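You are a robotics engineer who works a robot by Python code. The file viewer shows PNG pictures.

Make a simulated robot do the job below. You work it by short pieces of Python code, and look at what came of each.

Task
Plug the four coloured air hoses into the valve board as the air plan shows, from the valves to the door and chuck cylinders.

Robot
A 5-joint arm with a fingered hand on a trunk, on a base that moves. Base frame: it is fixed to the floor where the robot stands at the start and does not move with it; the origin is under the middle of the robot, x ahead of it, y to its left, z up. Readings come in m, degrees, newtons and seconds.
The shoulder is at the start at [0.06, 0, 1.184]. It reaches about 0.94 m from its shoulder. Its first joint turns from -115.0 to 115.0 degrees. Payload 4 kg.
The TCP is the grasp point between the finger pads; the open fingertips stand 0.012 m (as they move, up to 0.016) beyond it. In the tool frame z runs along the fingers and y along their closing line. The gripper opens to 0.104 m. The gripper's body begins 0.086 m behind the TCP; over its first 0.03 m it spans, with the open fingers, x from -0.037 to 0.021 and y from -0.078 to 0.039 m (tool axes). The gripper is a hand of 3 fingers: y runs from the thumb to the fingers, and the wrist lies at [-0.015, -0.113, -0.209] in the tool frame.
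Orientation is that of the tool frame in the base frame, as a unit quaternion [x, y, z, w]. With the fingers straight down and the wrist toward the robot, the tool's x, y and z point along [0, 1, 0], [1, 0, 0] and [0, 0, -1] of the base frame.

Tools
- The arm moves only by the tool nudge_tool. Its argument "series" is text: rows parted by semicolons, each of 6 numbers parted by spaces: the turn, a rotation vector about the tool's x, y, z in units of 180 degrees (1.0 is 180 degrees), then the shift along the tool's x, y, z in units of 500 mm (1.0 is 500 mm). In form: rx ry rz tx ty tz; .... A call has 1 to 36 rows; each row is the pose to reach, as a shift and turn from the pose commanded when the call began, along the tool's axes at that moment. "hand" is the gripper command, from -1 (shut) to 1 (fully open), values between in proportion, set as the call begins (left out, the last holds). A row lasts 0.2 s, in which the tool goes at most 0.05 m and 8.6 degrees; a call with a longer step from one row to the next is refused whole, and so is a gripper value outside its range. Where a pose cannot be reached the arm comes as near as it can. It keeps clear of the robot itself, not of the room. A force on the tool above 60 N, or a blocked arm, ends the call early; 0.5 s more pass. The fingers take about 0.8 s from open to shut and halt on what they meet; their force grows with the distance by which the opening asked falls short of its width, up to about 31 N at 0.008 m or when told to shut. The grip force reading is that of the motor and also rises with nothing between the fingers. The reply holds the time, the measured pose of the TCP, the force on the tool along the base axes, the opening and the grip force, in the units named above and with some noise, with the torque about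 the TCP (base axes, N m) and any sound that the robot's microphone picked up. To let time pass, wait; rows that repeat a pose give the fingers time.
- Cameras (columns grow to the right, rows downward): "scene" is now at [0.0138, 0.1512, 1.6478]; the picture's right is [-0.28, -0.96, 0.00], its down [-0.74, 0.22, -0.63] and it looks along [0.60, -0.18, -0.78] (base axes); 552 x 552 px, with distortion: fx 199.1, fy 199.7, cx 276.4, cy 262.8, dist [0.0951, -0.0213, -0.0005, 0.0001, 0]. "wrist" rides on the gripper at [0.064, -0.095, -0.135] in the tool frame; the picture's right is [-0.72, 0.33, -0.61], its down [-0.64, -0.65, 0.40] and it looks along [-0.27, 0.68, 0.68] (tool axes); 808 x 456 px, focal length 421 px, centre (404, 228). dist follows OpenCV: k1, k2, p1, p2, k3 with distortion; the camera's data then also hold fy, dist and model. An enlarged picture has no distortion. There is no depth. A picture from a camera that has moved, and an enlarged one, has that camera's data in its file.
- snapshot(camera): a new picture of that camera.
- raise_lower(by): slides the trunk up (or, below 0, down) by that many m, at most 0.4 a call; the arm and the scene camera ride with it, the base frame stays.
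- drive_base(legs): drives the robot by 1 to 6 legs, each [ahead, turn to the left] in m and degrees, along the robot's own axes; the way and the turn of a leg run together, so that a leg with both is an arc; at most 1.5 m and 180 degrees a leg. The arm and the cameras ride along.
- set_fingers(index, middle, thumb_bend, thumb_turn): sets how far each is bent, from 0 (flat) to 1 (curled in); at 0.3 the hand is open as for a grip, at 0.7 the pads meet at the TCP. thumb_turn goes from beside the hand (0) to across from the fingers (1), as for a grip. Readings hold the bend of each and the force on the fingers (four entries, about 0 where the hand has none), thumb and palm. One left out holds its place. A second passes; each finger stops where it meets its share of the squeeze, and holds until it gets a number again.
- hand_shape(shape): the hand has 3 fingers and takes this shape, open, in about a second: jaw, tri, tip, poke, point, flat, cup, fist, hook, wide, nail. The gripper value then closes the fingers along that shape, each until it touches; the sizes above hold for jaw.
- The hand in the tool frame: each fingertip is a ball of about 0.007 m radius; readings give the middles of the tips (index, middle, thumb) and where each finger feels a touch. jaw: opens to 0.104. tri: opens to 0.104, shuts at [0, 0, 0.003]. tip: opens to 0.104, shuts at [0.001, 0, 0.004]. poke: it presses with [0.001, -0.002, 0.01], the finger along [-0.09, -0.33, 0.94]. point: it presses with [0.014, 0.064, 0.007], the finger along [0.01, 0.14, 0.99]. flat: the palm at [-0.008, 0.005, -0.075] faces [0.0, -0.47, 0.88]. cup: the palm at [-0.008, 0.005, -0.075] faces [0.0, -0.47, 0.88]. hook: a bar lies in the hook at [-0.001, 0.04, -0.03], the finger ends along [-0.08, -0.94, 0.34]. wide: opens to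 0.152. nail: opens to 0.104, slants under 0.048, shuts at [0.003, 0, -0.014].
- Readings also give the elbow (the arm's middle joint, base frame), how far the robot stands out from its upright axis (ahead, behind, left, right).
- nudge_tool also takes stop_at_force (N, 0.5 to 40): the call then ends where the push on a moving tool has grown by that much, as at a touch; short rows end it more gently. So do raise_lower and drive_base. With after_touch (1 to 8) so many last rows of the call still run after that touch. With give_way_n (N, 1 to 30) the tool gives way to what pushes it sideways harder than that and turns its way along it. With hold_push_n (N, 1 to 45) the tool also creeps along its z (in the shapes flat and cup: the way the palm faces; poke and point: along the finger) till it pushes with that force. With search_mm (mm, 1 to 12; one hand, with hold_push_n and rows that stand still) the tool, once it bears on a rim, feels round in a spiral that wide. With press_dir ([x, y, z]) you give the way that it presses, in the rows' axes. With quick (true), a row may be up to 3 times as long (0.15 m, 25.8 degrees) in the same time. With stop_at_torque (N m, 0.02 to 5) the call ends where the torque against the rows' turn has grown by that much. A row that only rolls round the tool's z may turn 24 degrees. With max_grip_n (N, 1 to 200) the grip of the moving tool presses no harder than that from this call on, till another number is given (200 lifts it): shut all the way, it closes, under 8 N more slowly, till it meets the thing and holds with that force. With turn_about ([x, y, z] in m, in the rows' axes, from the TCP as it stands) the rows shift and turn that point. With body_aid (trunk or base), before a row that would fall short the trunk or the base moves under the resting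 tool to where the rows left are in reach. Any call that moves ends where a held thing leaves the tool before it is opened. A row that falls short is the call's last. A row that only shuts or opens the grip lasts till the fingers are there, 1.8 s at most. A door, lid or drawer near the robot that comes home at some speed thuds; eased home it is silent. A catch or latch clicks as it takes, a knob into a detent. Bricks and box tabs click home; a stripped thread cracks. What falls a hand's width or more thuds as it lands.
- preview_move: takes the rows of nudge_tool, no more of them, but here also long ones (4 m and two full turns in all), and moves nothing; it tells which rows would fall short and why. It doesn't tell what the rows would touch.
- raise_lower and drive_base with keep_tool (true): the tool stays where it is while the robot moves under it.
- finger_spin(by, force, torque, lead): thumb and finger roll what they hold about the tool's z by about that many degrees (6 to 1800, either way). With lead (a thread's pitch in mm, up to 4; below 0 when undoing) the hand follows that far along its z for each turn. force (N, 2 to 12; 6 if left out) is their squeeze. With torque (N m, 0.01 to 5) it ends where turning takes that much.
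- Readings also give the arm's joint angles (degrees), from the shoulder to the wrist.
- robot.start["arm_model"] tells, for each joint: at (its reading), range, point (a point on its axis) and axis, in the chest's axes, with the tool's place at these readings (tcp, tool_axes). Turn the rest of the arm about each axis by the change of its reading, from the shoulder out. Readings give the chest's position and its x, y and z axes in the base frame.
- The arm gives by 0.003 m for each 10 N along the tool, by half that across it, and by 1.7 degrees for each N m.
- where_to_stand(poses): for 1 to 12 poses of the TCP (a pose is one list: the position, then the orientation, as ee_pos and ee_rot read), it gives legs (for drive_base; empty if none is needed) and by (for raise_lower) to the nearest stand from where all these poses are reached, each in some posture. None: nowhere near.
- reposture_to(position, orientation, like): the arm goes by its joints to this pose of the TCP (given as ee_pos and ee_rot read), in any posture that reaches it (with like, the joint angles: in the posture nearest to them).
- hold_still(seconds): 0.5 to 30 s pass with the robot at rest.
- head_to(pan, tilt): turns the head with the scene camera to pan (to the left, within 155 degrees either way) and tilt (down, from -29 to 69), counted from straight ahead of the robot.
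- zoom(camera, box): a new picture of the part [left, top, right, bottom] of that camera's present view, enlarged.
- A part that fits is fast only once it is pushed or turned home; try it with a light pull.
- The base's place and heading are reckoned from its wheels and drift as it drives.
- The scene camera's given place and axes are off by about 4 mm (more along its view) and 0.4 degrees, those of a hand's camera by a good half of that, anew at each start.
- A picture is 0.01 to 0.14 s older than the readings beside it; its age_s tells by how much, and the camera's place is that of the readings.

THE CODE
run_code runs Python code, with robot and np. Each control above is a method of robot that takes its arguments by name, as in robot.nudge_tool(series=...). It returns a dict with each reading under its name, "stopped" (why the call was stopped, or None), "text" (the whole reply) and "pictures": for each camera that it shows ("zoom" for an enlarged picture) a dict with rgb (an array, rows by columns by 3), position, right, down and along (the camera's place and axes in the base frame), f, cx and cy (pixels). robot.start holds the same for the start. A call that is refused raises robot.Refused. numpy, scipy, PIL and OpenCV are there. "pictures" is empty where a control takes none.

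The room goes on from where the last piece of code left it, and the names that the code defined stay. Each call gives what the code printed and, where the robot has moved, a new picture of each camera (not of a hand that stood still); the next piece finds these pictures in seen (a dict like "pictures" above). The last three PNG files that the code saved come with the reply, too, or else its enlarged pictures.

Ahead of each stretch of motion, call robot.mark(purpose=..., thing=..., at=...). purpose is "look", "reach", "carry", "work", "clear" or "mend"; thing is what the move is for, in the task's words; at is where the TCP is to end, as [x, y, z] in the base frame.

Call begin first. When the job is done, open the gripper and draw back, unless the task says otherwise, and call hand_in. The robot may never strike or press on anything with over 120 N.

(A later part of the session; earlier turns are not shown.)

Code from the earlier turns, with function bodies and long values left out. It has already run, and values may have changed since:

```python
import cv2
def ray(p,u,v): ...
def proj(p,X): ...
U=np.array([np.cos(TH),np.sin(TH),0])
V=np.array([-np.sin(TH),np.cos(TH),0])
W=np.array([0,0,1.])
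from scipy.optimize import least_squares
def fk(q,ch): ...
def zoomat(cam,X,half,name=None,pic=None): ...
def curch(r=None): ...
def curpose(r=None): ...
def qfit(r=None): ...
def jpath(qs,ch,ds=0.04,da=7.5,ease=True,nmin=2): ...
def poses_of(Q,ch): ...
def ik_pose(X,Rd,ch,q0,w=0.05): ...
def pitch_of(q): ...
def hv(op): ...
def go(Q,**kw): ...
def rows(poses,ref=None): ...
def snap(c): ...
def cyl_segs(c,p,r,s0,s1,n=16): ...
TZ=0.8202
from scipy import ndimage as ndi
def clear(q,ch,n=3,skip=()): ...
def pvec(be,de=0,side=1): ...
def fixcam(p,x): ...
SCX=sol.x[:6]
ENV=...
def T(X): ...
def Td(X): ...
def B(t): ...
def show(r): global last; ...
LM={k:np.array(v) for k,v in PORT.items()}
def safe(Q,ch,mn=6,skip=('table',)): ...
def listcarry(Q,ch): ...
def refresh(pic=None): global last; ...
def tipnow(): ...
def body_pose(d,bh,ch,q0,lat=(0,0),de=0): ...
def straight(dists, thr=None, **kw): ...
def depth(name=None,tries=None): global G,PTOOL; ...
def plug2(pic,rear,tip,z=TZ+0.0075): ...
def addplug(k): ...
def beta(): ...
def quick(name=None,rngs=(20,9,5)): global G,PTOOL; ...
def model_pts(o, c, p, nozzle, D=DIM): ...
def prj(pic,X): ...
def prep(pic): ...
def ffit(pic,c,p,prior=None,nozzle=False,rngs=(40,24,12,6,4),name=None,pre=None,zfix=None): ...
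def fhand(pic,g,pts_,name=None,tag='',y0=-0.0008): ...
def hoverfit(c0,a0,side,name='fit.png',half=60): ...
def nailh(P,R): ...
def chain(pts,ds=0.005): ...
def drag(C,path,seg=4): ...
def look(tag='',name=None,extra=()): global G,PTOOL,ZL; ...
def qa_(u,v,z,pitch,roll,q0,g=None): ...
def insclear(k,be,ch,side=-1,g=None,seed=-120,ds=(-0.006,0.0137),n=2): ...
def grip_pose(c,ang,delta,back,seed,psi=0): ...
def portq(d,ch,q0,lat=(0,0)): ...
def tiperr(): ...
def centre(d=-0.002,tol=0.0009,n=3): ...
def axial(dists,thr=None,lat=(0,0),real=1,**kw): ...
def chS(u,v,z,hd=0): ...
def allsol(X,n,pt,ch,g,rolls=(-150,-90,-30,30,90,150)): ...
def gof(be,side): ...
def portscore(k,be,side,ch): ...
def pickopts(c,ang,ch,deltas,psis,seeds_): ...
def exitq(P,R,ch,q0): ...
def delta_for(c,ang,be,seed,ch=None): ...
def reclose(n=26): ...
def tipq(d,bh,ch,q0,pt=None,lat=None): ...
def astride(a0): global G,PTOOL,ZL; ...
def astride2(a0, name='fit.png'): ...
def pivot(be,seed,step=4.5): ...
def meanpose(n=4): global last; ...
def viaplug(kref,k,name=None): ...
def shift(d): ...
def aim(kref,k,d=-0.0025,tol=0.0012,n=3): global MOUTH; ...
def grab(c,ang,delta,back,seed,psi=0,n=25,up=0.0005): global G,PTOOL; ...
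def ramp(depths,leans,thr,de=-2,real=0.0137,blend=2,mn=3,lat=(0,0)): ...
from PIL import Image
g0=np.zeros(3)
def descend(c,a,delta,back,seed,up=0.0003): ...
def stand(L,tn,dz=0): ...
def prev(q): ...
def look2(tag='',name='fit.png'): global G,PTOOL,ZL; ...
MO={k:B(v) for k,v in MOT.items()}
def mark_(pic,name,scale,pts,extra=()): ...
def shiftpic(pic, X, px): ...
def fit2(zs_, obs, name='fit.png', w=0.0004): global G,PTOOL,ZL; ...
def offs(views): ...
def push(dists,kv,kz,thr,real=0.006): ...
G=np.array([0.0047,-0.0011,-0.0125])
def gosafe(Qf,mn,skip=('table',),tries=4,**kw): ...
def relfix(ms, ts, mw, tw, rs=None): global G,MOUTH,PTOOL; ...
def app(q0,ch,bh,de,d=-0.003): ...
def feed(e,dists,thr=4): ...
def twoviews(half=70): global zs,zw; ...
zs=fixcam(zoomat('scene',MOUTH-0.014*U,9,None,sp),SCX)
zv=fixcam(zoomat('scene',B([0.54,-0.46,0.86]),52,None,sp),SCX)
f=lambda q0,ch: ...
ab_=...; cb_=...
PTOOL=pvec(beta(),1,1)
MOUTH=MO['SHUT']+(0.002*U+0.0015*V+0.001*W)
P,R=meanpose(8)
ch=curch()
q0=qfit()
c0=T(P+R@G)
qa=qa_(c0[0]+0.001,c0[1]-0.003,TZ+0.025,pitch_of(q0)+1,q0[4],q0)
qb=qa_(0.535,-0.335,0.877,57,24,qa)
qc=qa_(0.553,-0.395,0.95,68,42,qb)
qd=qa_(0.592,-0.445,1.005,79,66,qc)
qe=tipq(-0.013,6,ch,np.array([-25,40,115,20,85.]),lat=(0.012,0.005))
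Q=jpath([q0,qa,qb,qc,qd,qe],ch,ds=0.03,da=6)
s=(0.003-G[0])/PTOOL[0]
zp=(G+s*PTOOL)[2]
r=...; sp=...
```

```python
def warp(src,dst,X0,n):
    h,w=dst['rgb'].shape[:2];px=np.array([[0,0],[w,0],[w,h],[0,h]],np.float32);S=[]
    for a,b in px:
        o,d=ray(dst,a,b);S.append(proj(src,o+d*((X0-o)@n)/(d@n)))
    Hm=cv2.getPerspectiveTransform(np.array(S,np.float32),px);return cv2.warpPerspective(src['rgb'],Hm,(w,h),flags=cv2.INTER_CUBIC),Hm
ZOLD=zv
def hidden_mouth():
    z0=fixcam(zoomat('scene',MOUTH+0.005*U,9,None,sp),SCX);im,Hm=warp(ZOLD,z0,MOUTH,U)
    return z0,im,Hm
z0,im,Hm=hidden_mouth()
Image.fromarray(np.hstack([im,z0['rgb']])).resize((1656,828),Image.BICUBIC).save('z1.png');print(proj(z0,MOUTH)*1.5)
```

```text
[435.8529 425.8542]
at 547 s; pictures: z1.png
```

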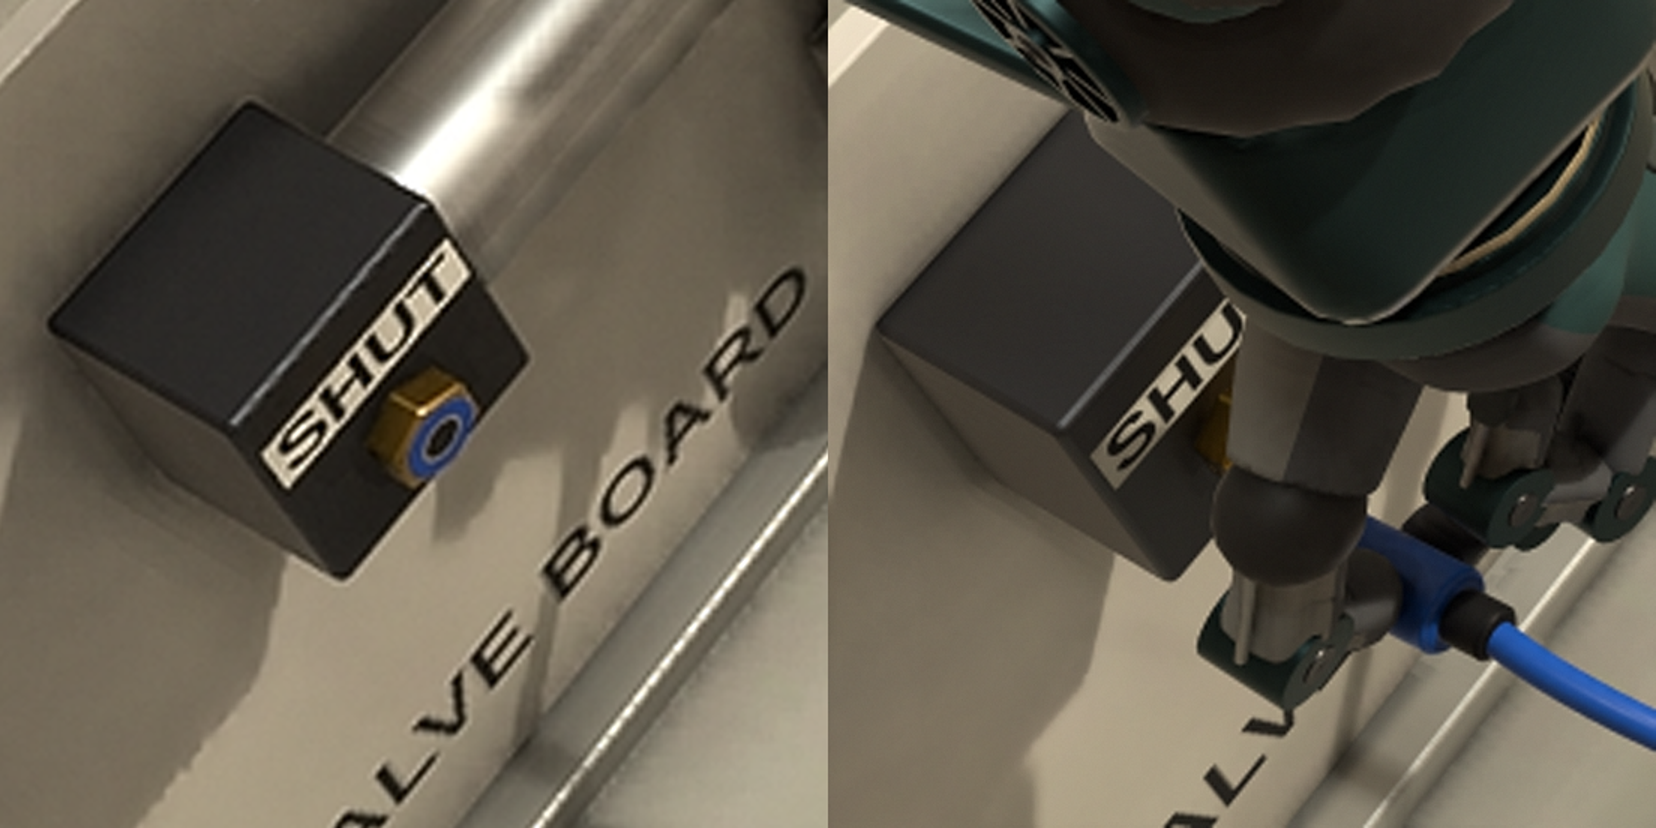

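```python
relfix((252,247),(233,507),(376,140),(383,280),(1005,894))
SP_=ENV.pop('SHUTport')
r=gosafe(lambda q0,ch:app(q0,ch,9,1),10,stop_at_force=4)
if r: twoviews()
```

```text
mouth moved [ 0.3 -0.  -0.7] resid [ 0.1 -0.1 -0.1  0.1]
rear off (along, up) mm [-0.6  1.8]
tip - mouth (mm) [-9.2 11.3  0.7]
rows 5 least clearance (33, 'fingers', 'SHUTblk') at row 3
t 547.8 stop: None | TCP(T) [ 0.6412 -0.4772  1.0077] F(T) [ 0.  -0.2 -0.1] meanF None q [-22.   40.7 120.4  11.1  86.2] open 0.0077 grip 24.9 ff [21.5, 0.0, 0.0, 0.1, 20.6, 0.0] bend [0.75, 1.0, 0.5, 1.0] tips [[0.0034, 0.0104, -0.0139], [-0.0081, -0.0016, -0.0596], [0.0032, -0.0132, -0.0161]]
   EXTRA: {'touch': [[0.0035, 0.0063, -0.012], None, [0.0032, -0.0075, -0.0141]]}
scene: mouth [230. 206.] tip [290. 199.] rear [1060.  629.] | wrist: mouth [338. 210.] tip [387. 213.]
tip - mouth (mm) [-2.7 -1.7  0.5]
at 548 s; pictures: scene, wrist, z1.png, z2.png
```

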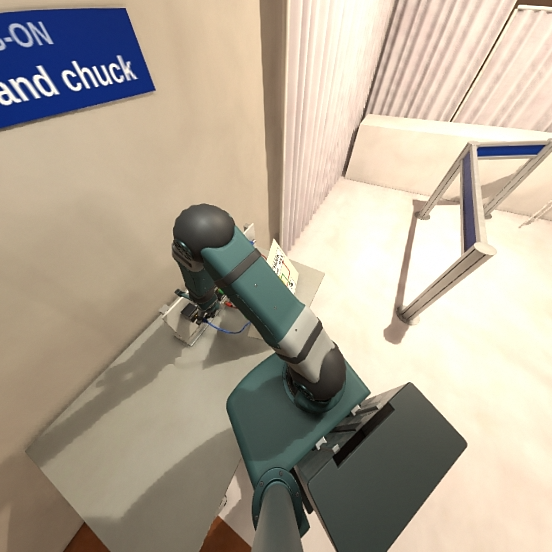

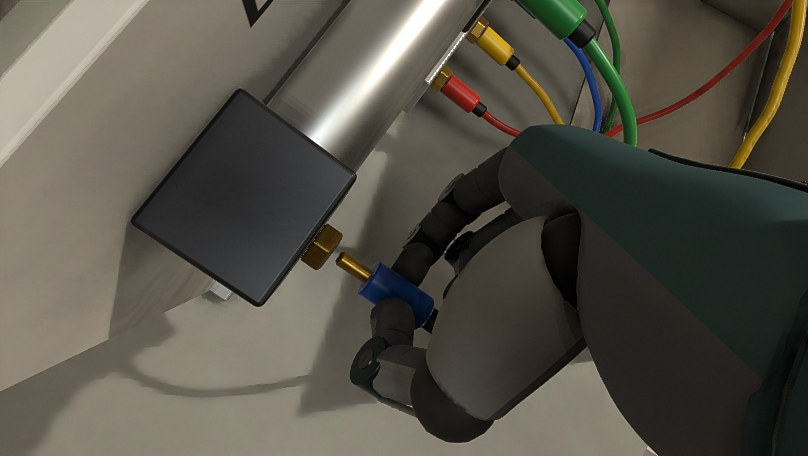

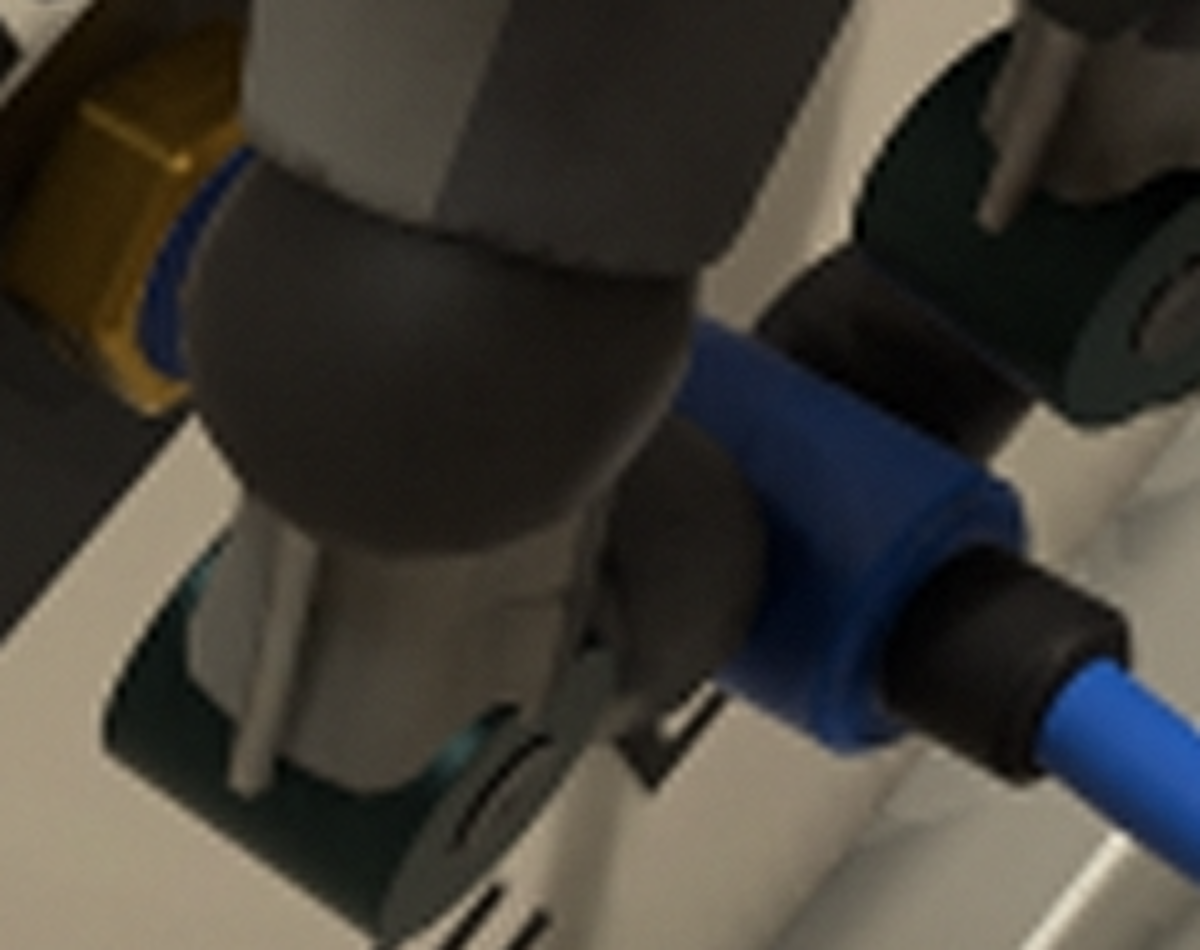

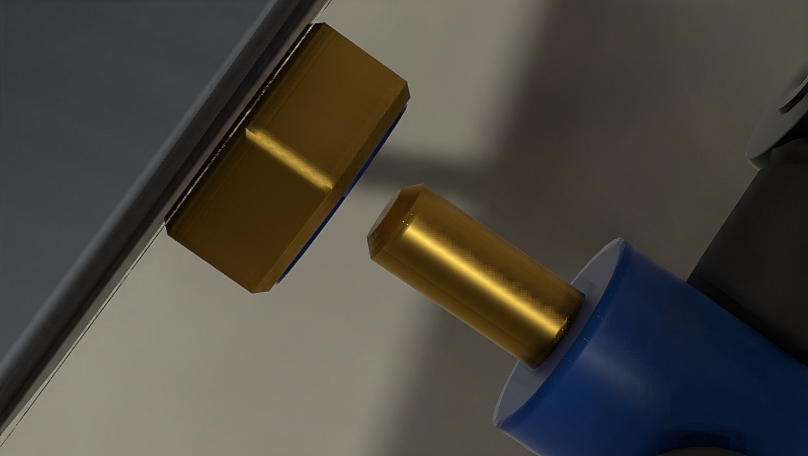

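```python
ring=np.array([proj(zs,X) for X in cyl_segs(MOUTH,U,0.00722,0,0,72)[0]]);m0=proj(zs,MOUTH)
img=zs['rgb'].astype(float);bl=(img[...,2]-img[...,0]>12)[:420,:270];lab,n=ndi.label(bl);bl=lab==(1+np.argmax(ndi.sum(bl,lab,range(1,n+1))))
pts=np.array([(np.argmax(bl[y]),y) for y in range(420) if bl[y].any()]);pts=pts[(pts[:,1]>pts[:,1].min()+8)]
from scipy.spatial import cKDTree
dense=np.array([proj(zs,X) for X in cyl_segs(MOUTH,U,0.00722,0,0,720)[0]])-m0;kd=cKDTree(dense)
s=least_squares(lambda c:kd.query(pts-c)[0],[250,250],loss='soft_l1');print('mouth',s.x.round(),'rms',np.sqrt(np.mean(s.fun**2)).round(1))
e=relfix(tuple(s.x),(305,284),(343,194),(386,214),(1075,696))
```

```text
mouth [253. 243.] rms 1.3
mouth moved [ 0.4 -1.2  2.1] resid [ 0.8 -0.5 -1.6  1.1]
rear off (along, up) mm [-1.1  3.3]
tip - mouth (mm) [-3.1 -0.4 -1.6]
at 548 s; pictures: none, as the robot has not moved
```

```python
b=img[...,2]-img[...,0]
def edge(xs,up):
    out=[]
    for x in xs:
        yc=539+(x-780)*0.54+(-178 if up else 178);ys=np.arange(int(yc-35),int(yc+35));col=b[ys,x-2:x+3].mean(1)
        ins=np.median(col[-15:] if up else col[:15]);outs=np.median(col[:15] if up else col[-15:]);t=(col-outs)/(ins-outs)
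        out.append((x,ys[0]+(np.sum(1-np.clip(t,0,1)) if up else np.sum(np.clip(t,0,1)))-0.5))
    return np.array(out)
eu=edge(range(715,965,10),True);el=edge(range(740,825,8),False)
pu=np.polyfit(*eu.T,1);print(pu,np.std(eu[:,1]-np.polyval(pu,eu[:,0])).round(1));yl=np.mean(el[:,1]-(pu[0]+0.016)*(el[:,0]-780));ya=(np.polyval(pu,780)+yl)/2;print(ya,'tip y',ya-(780-305)*(pu[0]+0.008))
look2('before',None)
```

```text
[  0.5502 -71.6041] 1.4
538.3662831678918 tip y 273.2409984640701
before T [ 0.6438 -0.483   1.0194] dir 0.4 elev -0.7 | tool mm [  4.8  -0.3 -12.1] beta 9.7 delta 1.2 (101, 133, 0.72)
at 548 s; pictures: 1433_zoom.png
```

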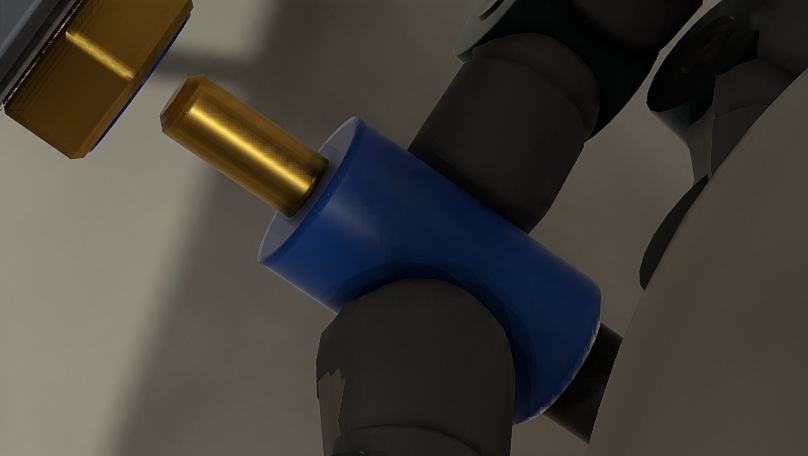

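```python
e=relfix(tuple(s.x),(307,274),(343,194),(386,214),(1075,701))
if np.hypot(e[1],e[2])<0.002:
    robot.mark(purpose='work',thing='blue hose plug into the door port SHUT',at=(curpose()[0]+0.017*U).tolist())
    r=feed(e,np.r_[0.0006,0.0015,np.arange(0.003,0.0085-e[0],0.0016)]);meanpose();tiperr();look2('fed');meanpose();tiperr()
```

```text
mouth moved [ 0.   0.1 -0.4] resid [ 0.4 -0.3 -0.8  0.6]
rear off (along, up) mm [0.  0.3]
tip - mouth (mm) [-3.1 -0.5 -1. ]
rows 8 least clearance (22, 'fingers', 'SHUTblk') at row 7
t 549.6 stop: stopped in row 7: the force on the tool changed by as much as was asked; the commanded pose now lies on the row's line, as far along as the tool got | TCP(T) [ 0.6454 -0.4753  1.0101] F(T) [-1.1  1.2  0.4] meanF None q [-22.3  40.8 119.5  11.8  86.4] open 0.0078 grip 25.3 ff [21.5, 0.0, 0.1, 0.0, 21.3, 0.1] bend [0.75, 1.0, 0.5, 1.0] tips [[0.0032, 0.0107, -0.0141], [-0.0081, -0.0016, -0.0596], [0.0039, -0.0128, -0.0159]]
   EXTRA: {'touch': [[0.003, 0.006, -0.0122], None, [0.0037, -0.0084, -0.0144]]}
tip - mouth (mm) [2.7 1.7 0.9]
fed T [ 0.6499 -0.4807  1.0216] dir -1.8 elev -3.5 | tool mm [  5.1  -0.7 -12.1] beta 10.8 delta 4.7 (87, 117, 0.65)
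tip - mouth (mm) [ 3.   0.9 -0.2]
at 550 s; pictures: scene, wrist, fit.png
```

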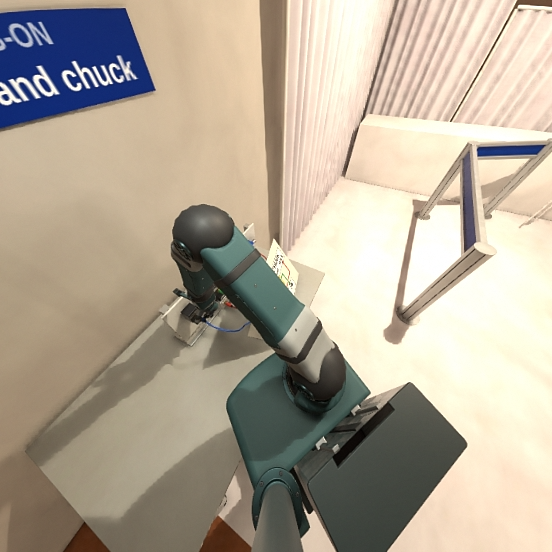

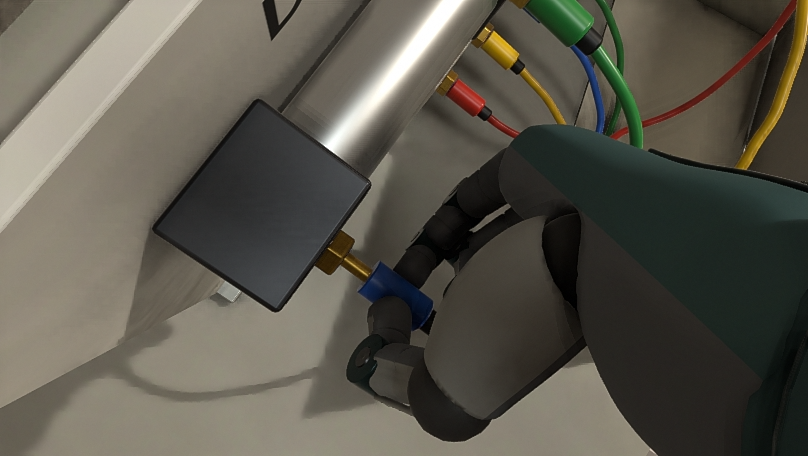

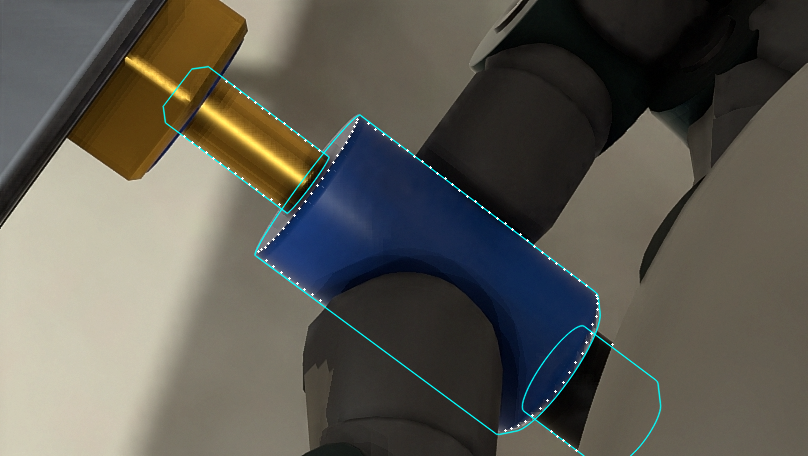

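```python
P,R=meanpose(8);ec=Td(P+R@G-MOUTH);print(ec)
r=feed(np.array([0,0.8*ec[1],0.85*ec[2]]),[0.0003,0.0012,0.0026,0.004,0.0055],thr=6);look2('fed');meanpose();tiperr()
```

```text
[-0.0245  0.0017  0.0015]
rows 5 least clearance (22, 'fingers', 'SHUTblk') at row 4
t 551.2 stop: stopped in row 5: the force on the tool changed by as much as was asked; the commanded pose now lies on the row's line, as far along as the tool got | TCP(T) [ 0.6466 -0.4781  1.0087] F(T) [0.7 4.1 1.9] meanF None q [-22.1  41.1 119.2  11.7  86. ] open 0.0076 grip 25.2 ff [21.6, 0.0, 0.0, 0.0, 24.3, 0.0] bend [0.75, 1.0, 0.5, 1.0] tips [[0.0033, 0.0094, -0.0138], [-0.0081, -0.0016, -0.0596], [0.004, -0.0136, -0.0159]]
   EXTRA: {'touch': [[0.0021, 0.0051, -0.013], None, [0.0046, -0.0093, -0.0128]]}
fed T [ 0.6512 -0.4828  1.0189] dir 1.1 elev -1.5 | tool mm [  4.9  -0.9 -12. ] beta 10.8 delta 1.3 (84, 117, 0.71)
tip - mouth (mm) [ 4.3  0.1 -1.8]
at 551 s; pictures: scene, wrist, fit.png
```

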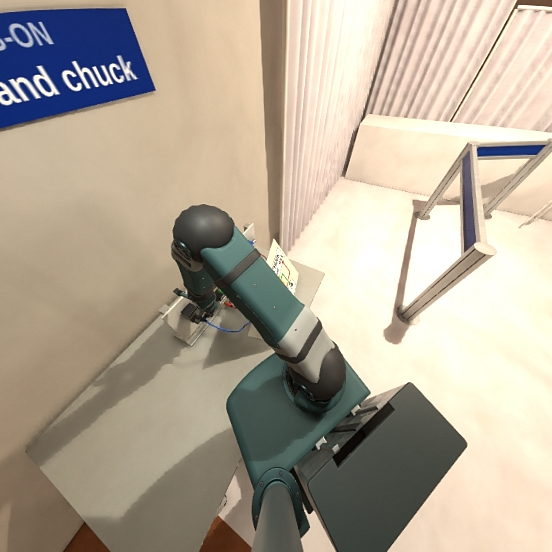

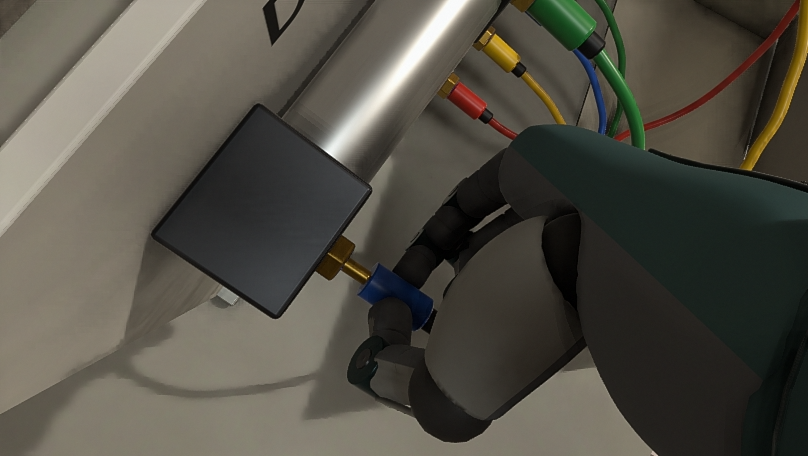

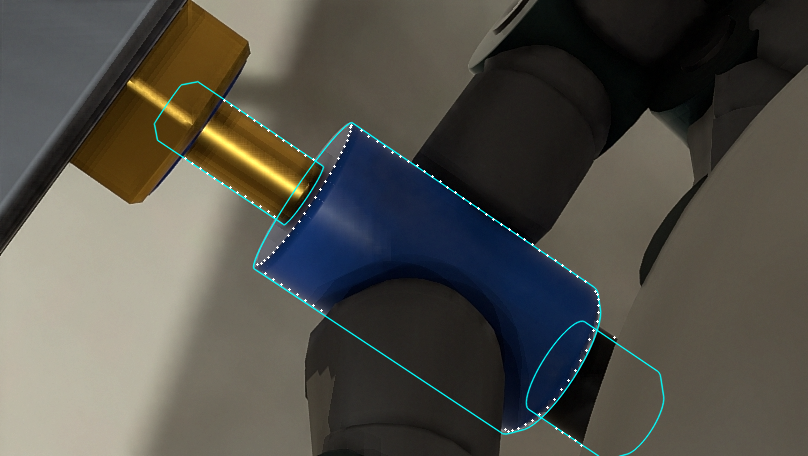

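```python
r=feed(np.array([0,-0.0011,-0.0006]),[0.001,0.003,0.005,0.007],thr=13);look2('fed');meanpose();tiperr()
```

```text
rows 4 least clearance (19, 'fingers', 'SHUTblk') at row 3
t 552.3 stop: None | TCP(T) [ 0.6506 -0.4776  1.0093] F(T) [-4.9  2.   0.9] meanF None q [-22.2  41.5 118.   12.6  86.3] open 0.0076 grip 24.9 ff [21.5, 0.0, 0.0, 0.1, 22.7, 0.1] bend [0.75, 1.0, 0.5, 1.0] tips [[0.0035, 0.0106, -0.0141], [-0.0081, -0.0016, -0.0596], [0.004, -0.0136, -0.0159]]
   EXTRA: {'touch': [[0.0018, 0.0053, -0.0132], None, [0.0042, -0.0088, -0.0135]]}
fed T [ 0.6554 -0.4813  1.0207] dir 0.2 elev -1.4 | tool mm [  4.7  -0.9 -12. ] beta 10.1 delta 1.7 (72, 102, 0.7)
tip - mouth (mm) [8.5 1.2 0. ]
at 552 s; pictures: scene, wrist, fit.png
```

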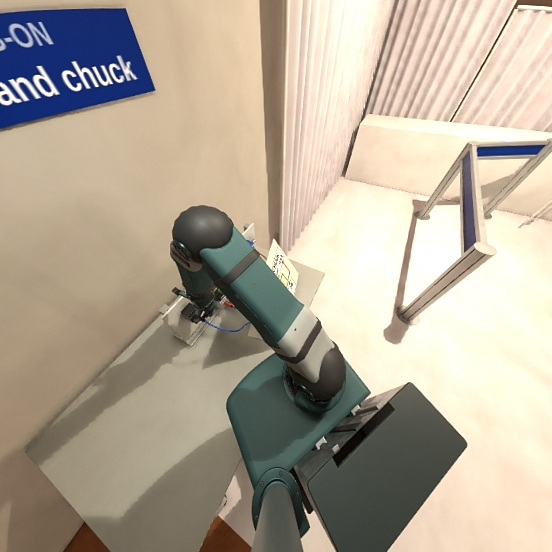

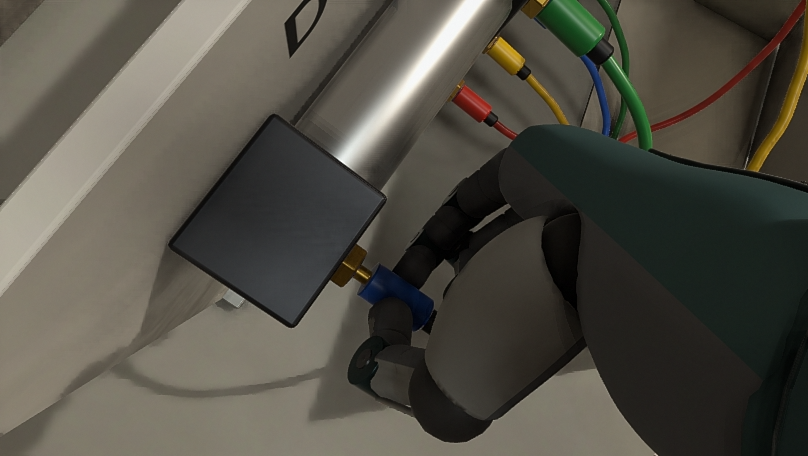

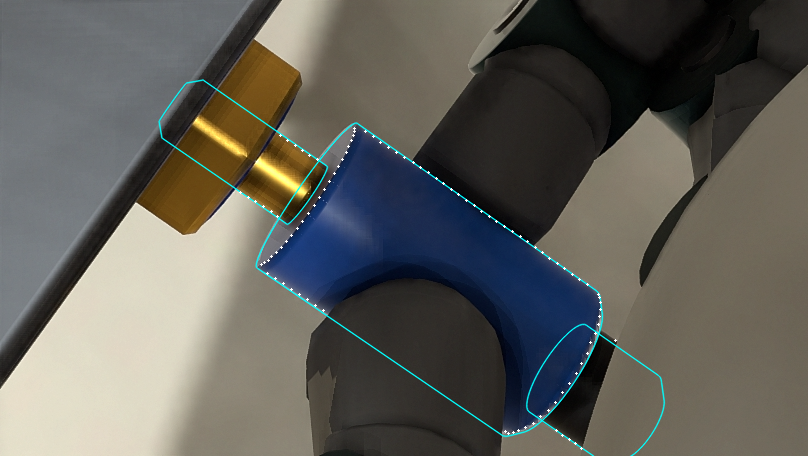

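```python
r=push(np.arange(0.002,0.0141,0.002),0.03,0.0,17,real=0.009)
zw=zoomat('wrist',MOUTH-0.010*U,80,'z2.png',refresh())
```

```text
rows 4 least clearance (13, 'fingers', 'SHUTblk') at row 3
t 554.0 stop: None | TCP(T) [ 0.6586 -0.4754  1.0088] F(T) [-15.8  -1.4   0.3] meanF None q [-22.5  42.4 115.9  14.3  87. ] open 0.0077 grip 25.0 ff [24.0, 0.1, 0.0, 0.0, 22.3, 0.0] bend [0.75, 1.0, 0.5, 1.0] tips [[0.0035, 0.0106, -0.0141], [-0.0081, -0.0016, -0.0596], [0.0017, -0.0134, -0.0162]]
   EXTRA: {'touch': [[0.0017, 0.0064, -0.012], None, [0.0025, -0.0085, -0.0141]], 'heard': 'snap'}
at 554 s; pictures: scene, wrist, z2.png
```

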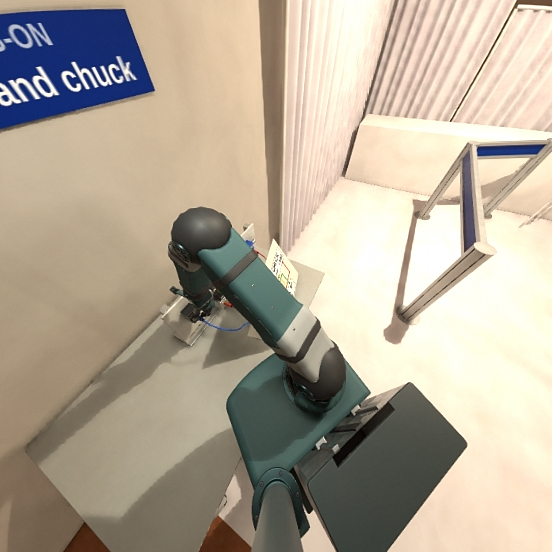

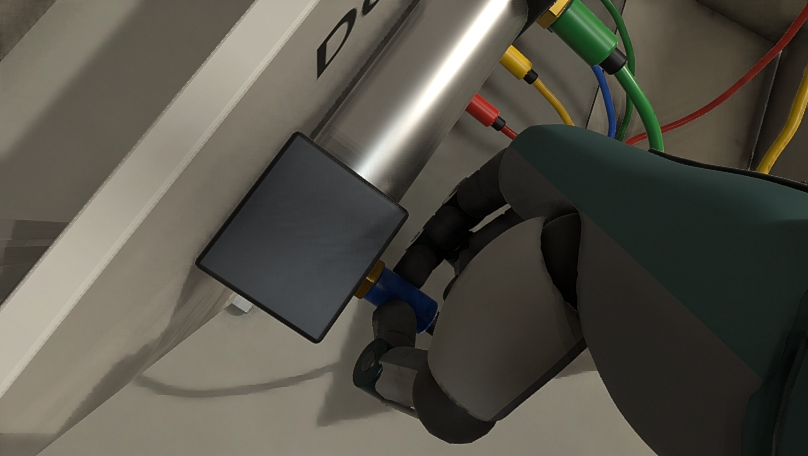

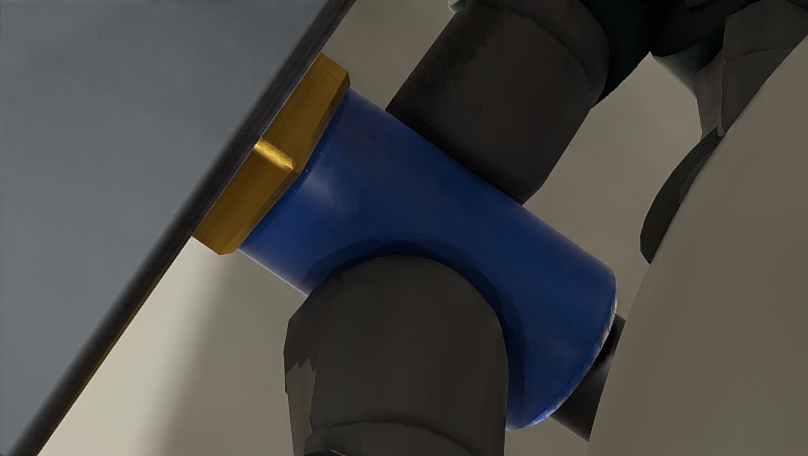

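```python
robot.mark(purpose='work',thing='light pull on the blue plug in SHUT',at=(curpose()[0]-0.004*U).tolist())
r=push([-0.005,-0.010,-0.0135,-0.0135,-0.0135],0.04,0.0,None,real=-1)
zw=zoomat('wrist',MOUTH-0.010*U,80,'z2.png',refresh())
```

```text
t 555.0 stop: None | TCP(T) [ 0.6578 -0.4779  1.0106] F(T) [ 7.8  2.3 -0.6] meanF [ 6.52  1.95 -1.09] q [-22.3  41.6 117.4  13.   86.4] open 0.0074 grip 25.0 ff [22.4, 0.1, 0.1, 0.0, 22.9, 0.0] bend [0.75, 1.0, 0.5, 1.0] tips [[0.0035, 0.0106, -0.0141], [-0.0081, -0.0016, -0.0596], [0.0038, -0.0129, -0.0143]]
   EXTRA: {'touch': [[0.0014, 0.0056, -0.0125], None, [0.0038, -0.0091, -0.0131]]}
at 555 s; pictures: scene, wrist, z2.png
```

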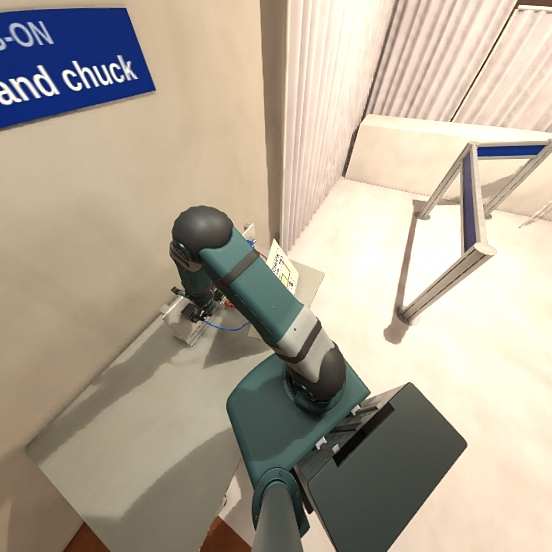

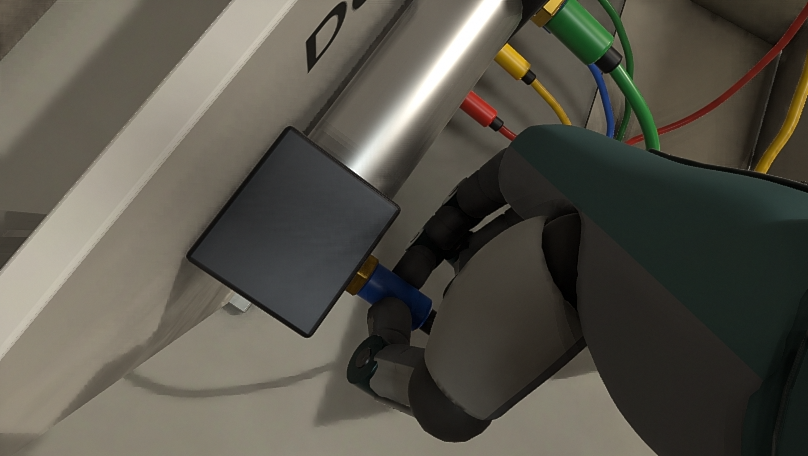

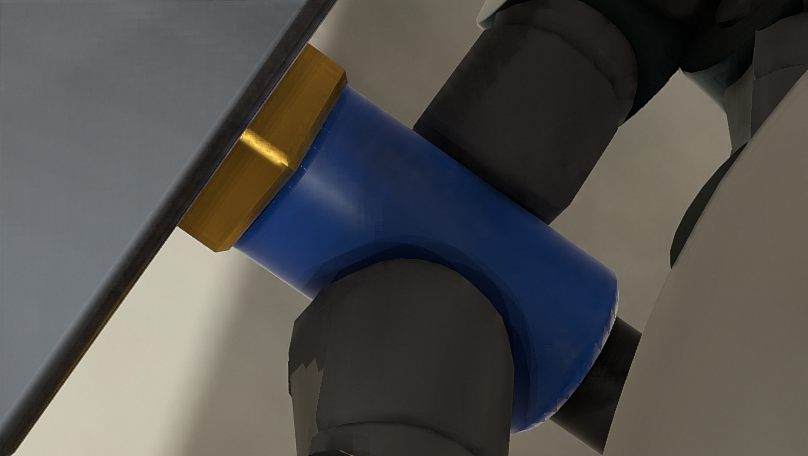

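```python
ENV['SHUTport']=SP_;addplug('SHUT');ENV['bluehose']=(np.array([0.50,-0.54,0.85]),np.array([0.64,-0.47,1.022]))
P,R=meanpose(8);ch=curch();q0=qfit()
qr=ik_pose(P+0.003*U,R,ch,q0);q1=ik_pose(P+0.002*U+0.012*W,R,ch,q0);q2=ik_pose(P+0.045*W+0.002*V-0.003*U,R,ch,q1)
q3=qa_(0.62,-0.40,1.085,80,75,q2,g=g0);q4=qa_(0.53,-0.21,1.10,75,55,q3,g=g0)
f=lambda q0,ch:jpath([q0,q3,q4],ch,ds=0.04,da=7)
for q in f(q2,ch): print(q.round(0),T(fk(q,ch)[0]).round(3),clear(q,ch,2))
if safe(f(q2,ch),ch,14):
    robot.mark(purpose='clear',thing='let go of the blue plug in SHUT and draw back',at=fk(q4,ch)[0].tolist())
    r=go(np.array([qr,q1,q2]),hand=hv(0.022))
    r=gosafe(f,12,hand=1)
    sp=fixcam(snap('scene'),SCX);zv=fixcam(zoomat('scene',B([0.63,-0.68,0.95]),58,None,sp),SCX);Image.fromarray(zv['rgb']).resize((1104,1104),Image.LANCZOS).save('z.png')
```

```text
[-24.  33. 121.  18.  85.] [ 0.65  -0.464  1.059] [(21, 'fingers', 'SHUTblk'), (26, 'fingers', 'plugSHUT')]
[-26.  31. 123.  18.  82.] [ 0.641 -0.446  1.069] [(29, 'fingers', 'SHUTblk'), (35, 'fingers', 'plugSHUT')]
[-29.  28. 125.  17.  78.] [ 0.629 -0.423  1.079] [(40, 'fingers', 'SHUTblk'), (48, 'fingers', 'plugSHUT')]
[-32.  27. 127.  17.  75.] [ 0.619 -0.398  1.085] [(51, 'fingers', 'SHUTblk'), (66, 'fingers', 'bluehose')]
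[-35.  26. 128.  16.  71.] [ 0.61  -0.373  1.089] [(64, 'fingers', 'SHUTblk'), (75, 'palm', 'board')]
[-39.  25. 129.  15.  68.] [ 0.6   -0.348  1.092] [(80, 'palm', 'board'), (84, 'fingers', 'board')]
[-43.  24. 130.  15.  65.] [ 0.589 -0.322  1.094] [(92, 'palm', 'board'), (95, 'fingers', 'board')]
[-47.  23. 130.  14.  63.] [ 0.577 -0.296  1.096] [(112, 'palm', 'board'), (115, 'fingers', 'board')]
[-51.  23. 131.  13.  60.] [ 0.564 -0.269  1.098] [(138, 'palm', 'board'), (141, 'fingers', 'board')]
[-55.  22. 131.  13.  57.] [ 0.549 -0.242  1.099] [(164, 'palm', 'board'), (171, 'fingers', 'board')]
[-59.  22. 131.  12.  56.] [ 0.537 -0.221  1.1  ] [(185, 'palm', 'board'), (197, 'fingers', 'board')]
[-61.  22. 131.  12.  55.] [ 0.53 -0.21  1.1 ] [(198, 'palm', 'board'), (211, 'fingers', 'board')]
rows 12 least clearance (21, 'fingers', 'SHUTblk') at row 0
t 556.1 stop: None | TCP(T) [ 0.6498 -0.4757  1.0547] F(T) [-0.  -0.3 -0.8] meanF None q [-22.4  34.4 119.8  18.   86.7] open 0.023 grip 0.0 ff [0.1, 0.1, 0.0, 0.1, 0.0, 0.1] bend [0.71, 0.95, 0.5, 1.0] tips [[0.0019, 0.0195, -0.0134], [-0.0074, -0.0029, -0.0511], [0.0031, -0.0191, -0.0147]]
rows 12 least clearance (24, 'fingers', 'SHUTblk') at row 0
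t 559.0 stop: None | TCP(T) [ 0.5275 -0.2116  1.1005] F(T) [0.3 0.7 0.9] meanF None q [-60.5  21.7 131.7  11.4  54.8] open 0.1032 grip 0.1 ff [0.0, 0.0, 0.0, 0.0, 0.0, 0.0] bend [0.3, 0.93, 0.3, 0.97] tips [[-0.0004, 0.0579, 0.0027], [-0.0083, -0.0047, -0.0469], [-0.001, -0.06, 0.0011]]
at 559 s; pictures: scene, wrist, z.png
```

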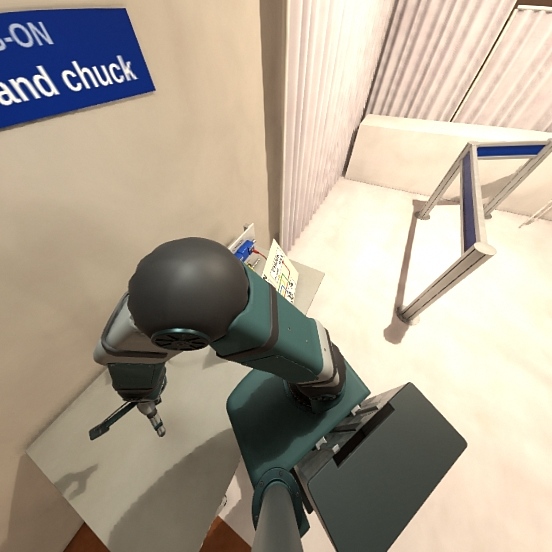

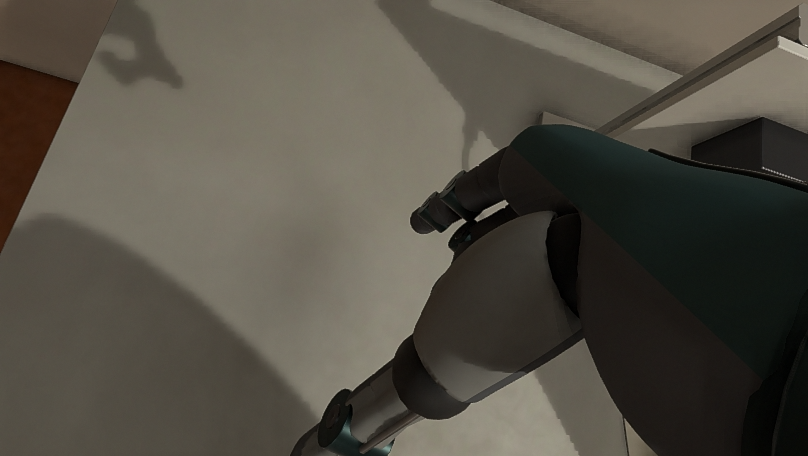

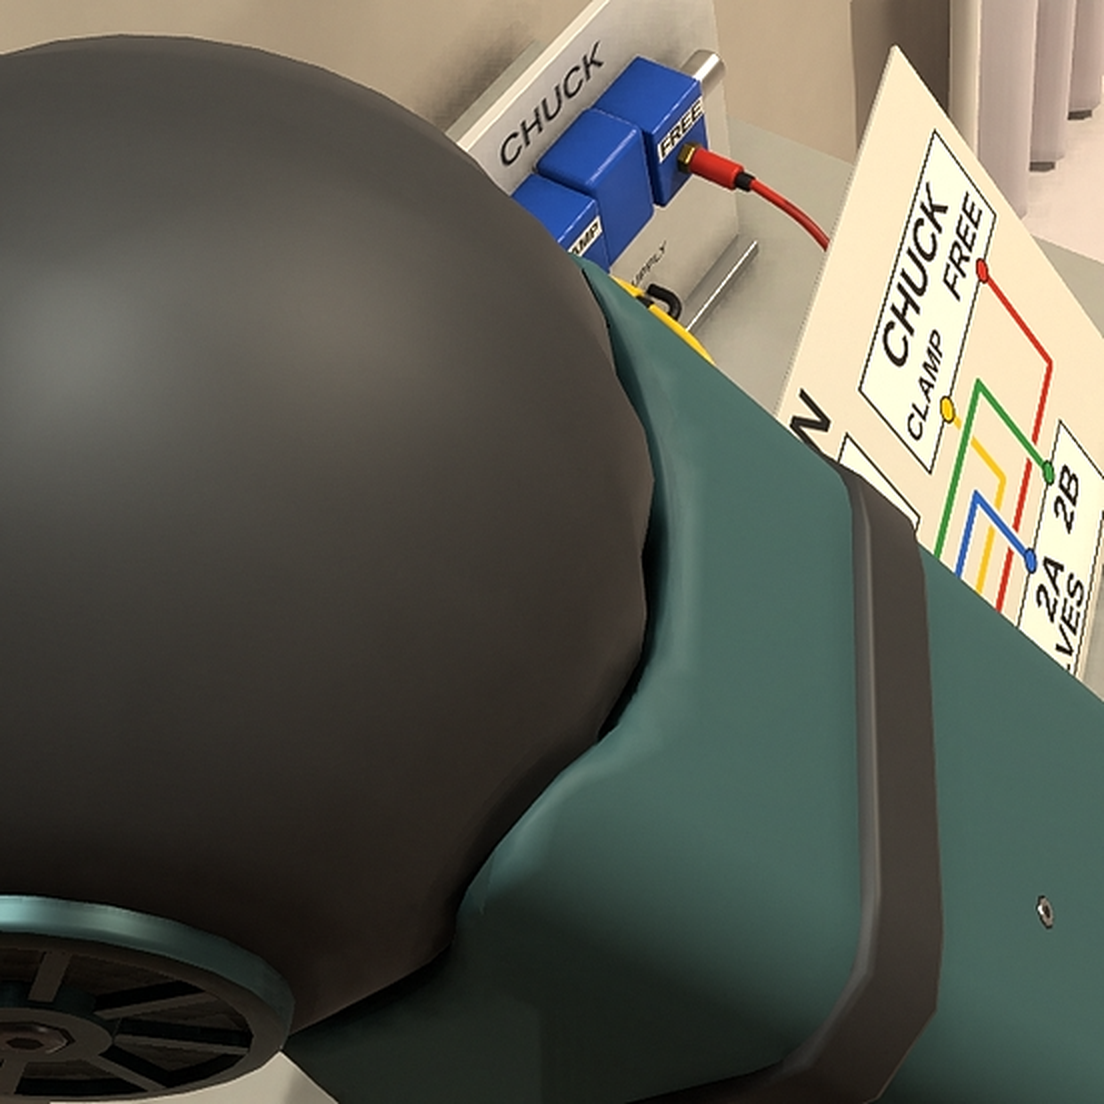

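```python
meanpose(8);ch=curch();q5=qa_(0.565,-0.135,0.935,66,50,qfit(),g=g0);print(q5.round(0))
robot.mark(purpose='look',thing='all eight hose ends on the valve board',at=fk(q5,ch)[0].tolist())
r=gosafe(lambda q0,ch:jpath([q0,q5],ch,ds=0.04,da=7),60,skip=())
sp=fixcam(snap('scene'),SCX);zv=fixcam(zoomat('scene',B([0.62,-0.66,0.95]),62,None,sp),SCX);Image.fromarray(zv['rgb']).resize((1104,1104),Image.LANCZOS).save('z.png')
tiles=[]
for k in ['1A','1B','2A','2B','SHUT','OPEN','CLAMP','FREE']:
    z=fixcam(zoomat('scene',MO[k]-0.012*U,9,None,sp),SCX);c=proj(z,MO[k]-0.012*U).astype(int);tiles.append(cv2.resize(z['rgb'][c[1]-120:c[1]+120,c[0]-130:c[0]+130],(390,360),interpolation=cv2.INTER_CUBIC))
Image.fromarray(np.vstack([np.hstack(tiles[:4]),np.hstack(tiles[4:])])).save('z1.png')
for k in ['planTL','planTR']: print(k,(proj(zv,B(LM[k]))*2).round())
```

```text
[-66.  55. 115. -14.  50.]
rows 7 least clearance (116, 'fingers', 'table') at row 6
t 560.9 stop: None | TCP(T) [ 0.5627 -0.1345  0.9364] F(T) [-0.1  0.8  0.5] meanF None q [-66.6  54.2 115.5 -13.8  50.4] open 0.1032 grip 0.1 ff [0.0, 0.0, 0.0, 0.1, 0.0, 0.1] bend [0.3, 0.93, 0.3, 0.97] tips [[-0.0004, 0.0579, 0.0027], [-0.0083, -0.0047, -0.0469], [-0.001, -0.06, 0.0011]]
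planTL [660. 701.]
planTR [873.  39.]
at 561 s; pictures: scene, wrist, z.png, z1.png
```

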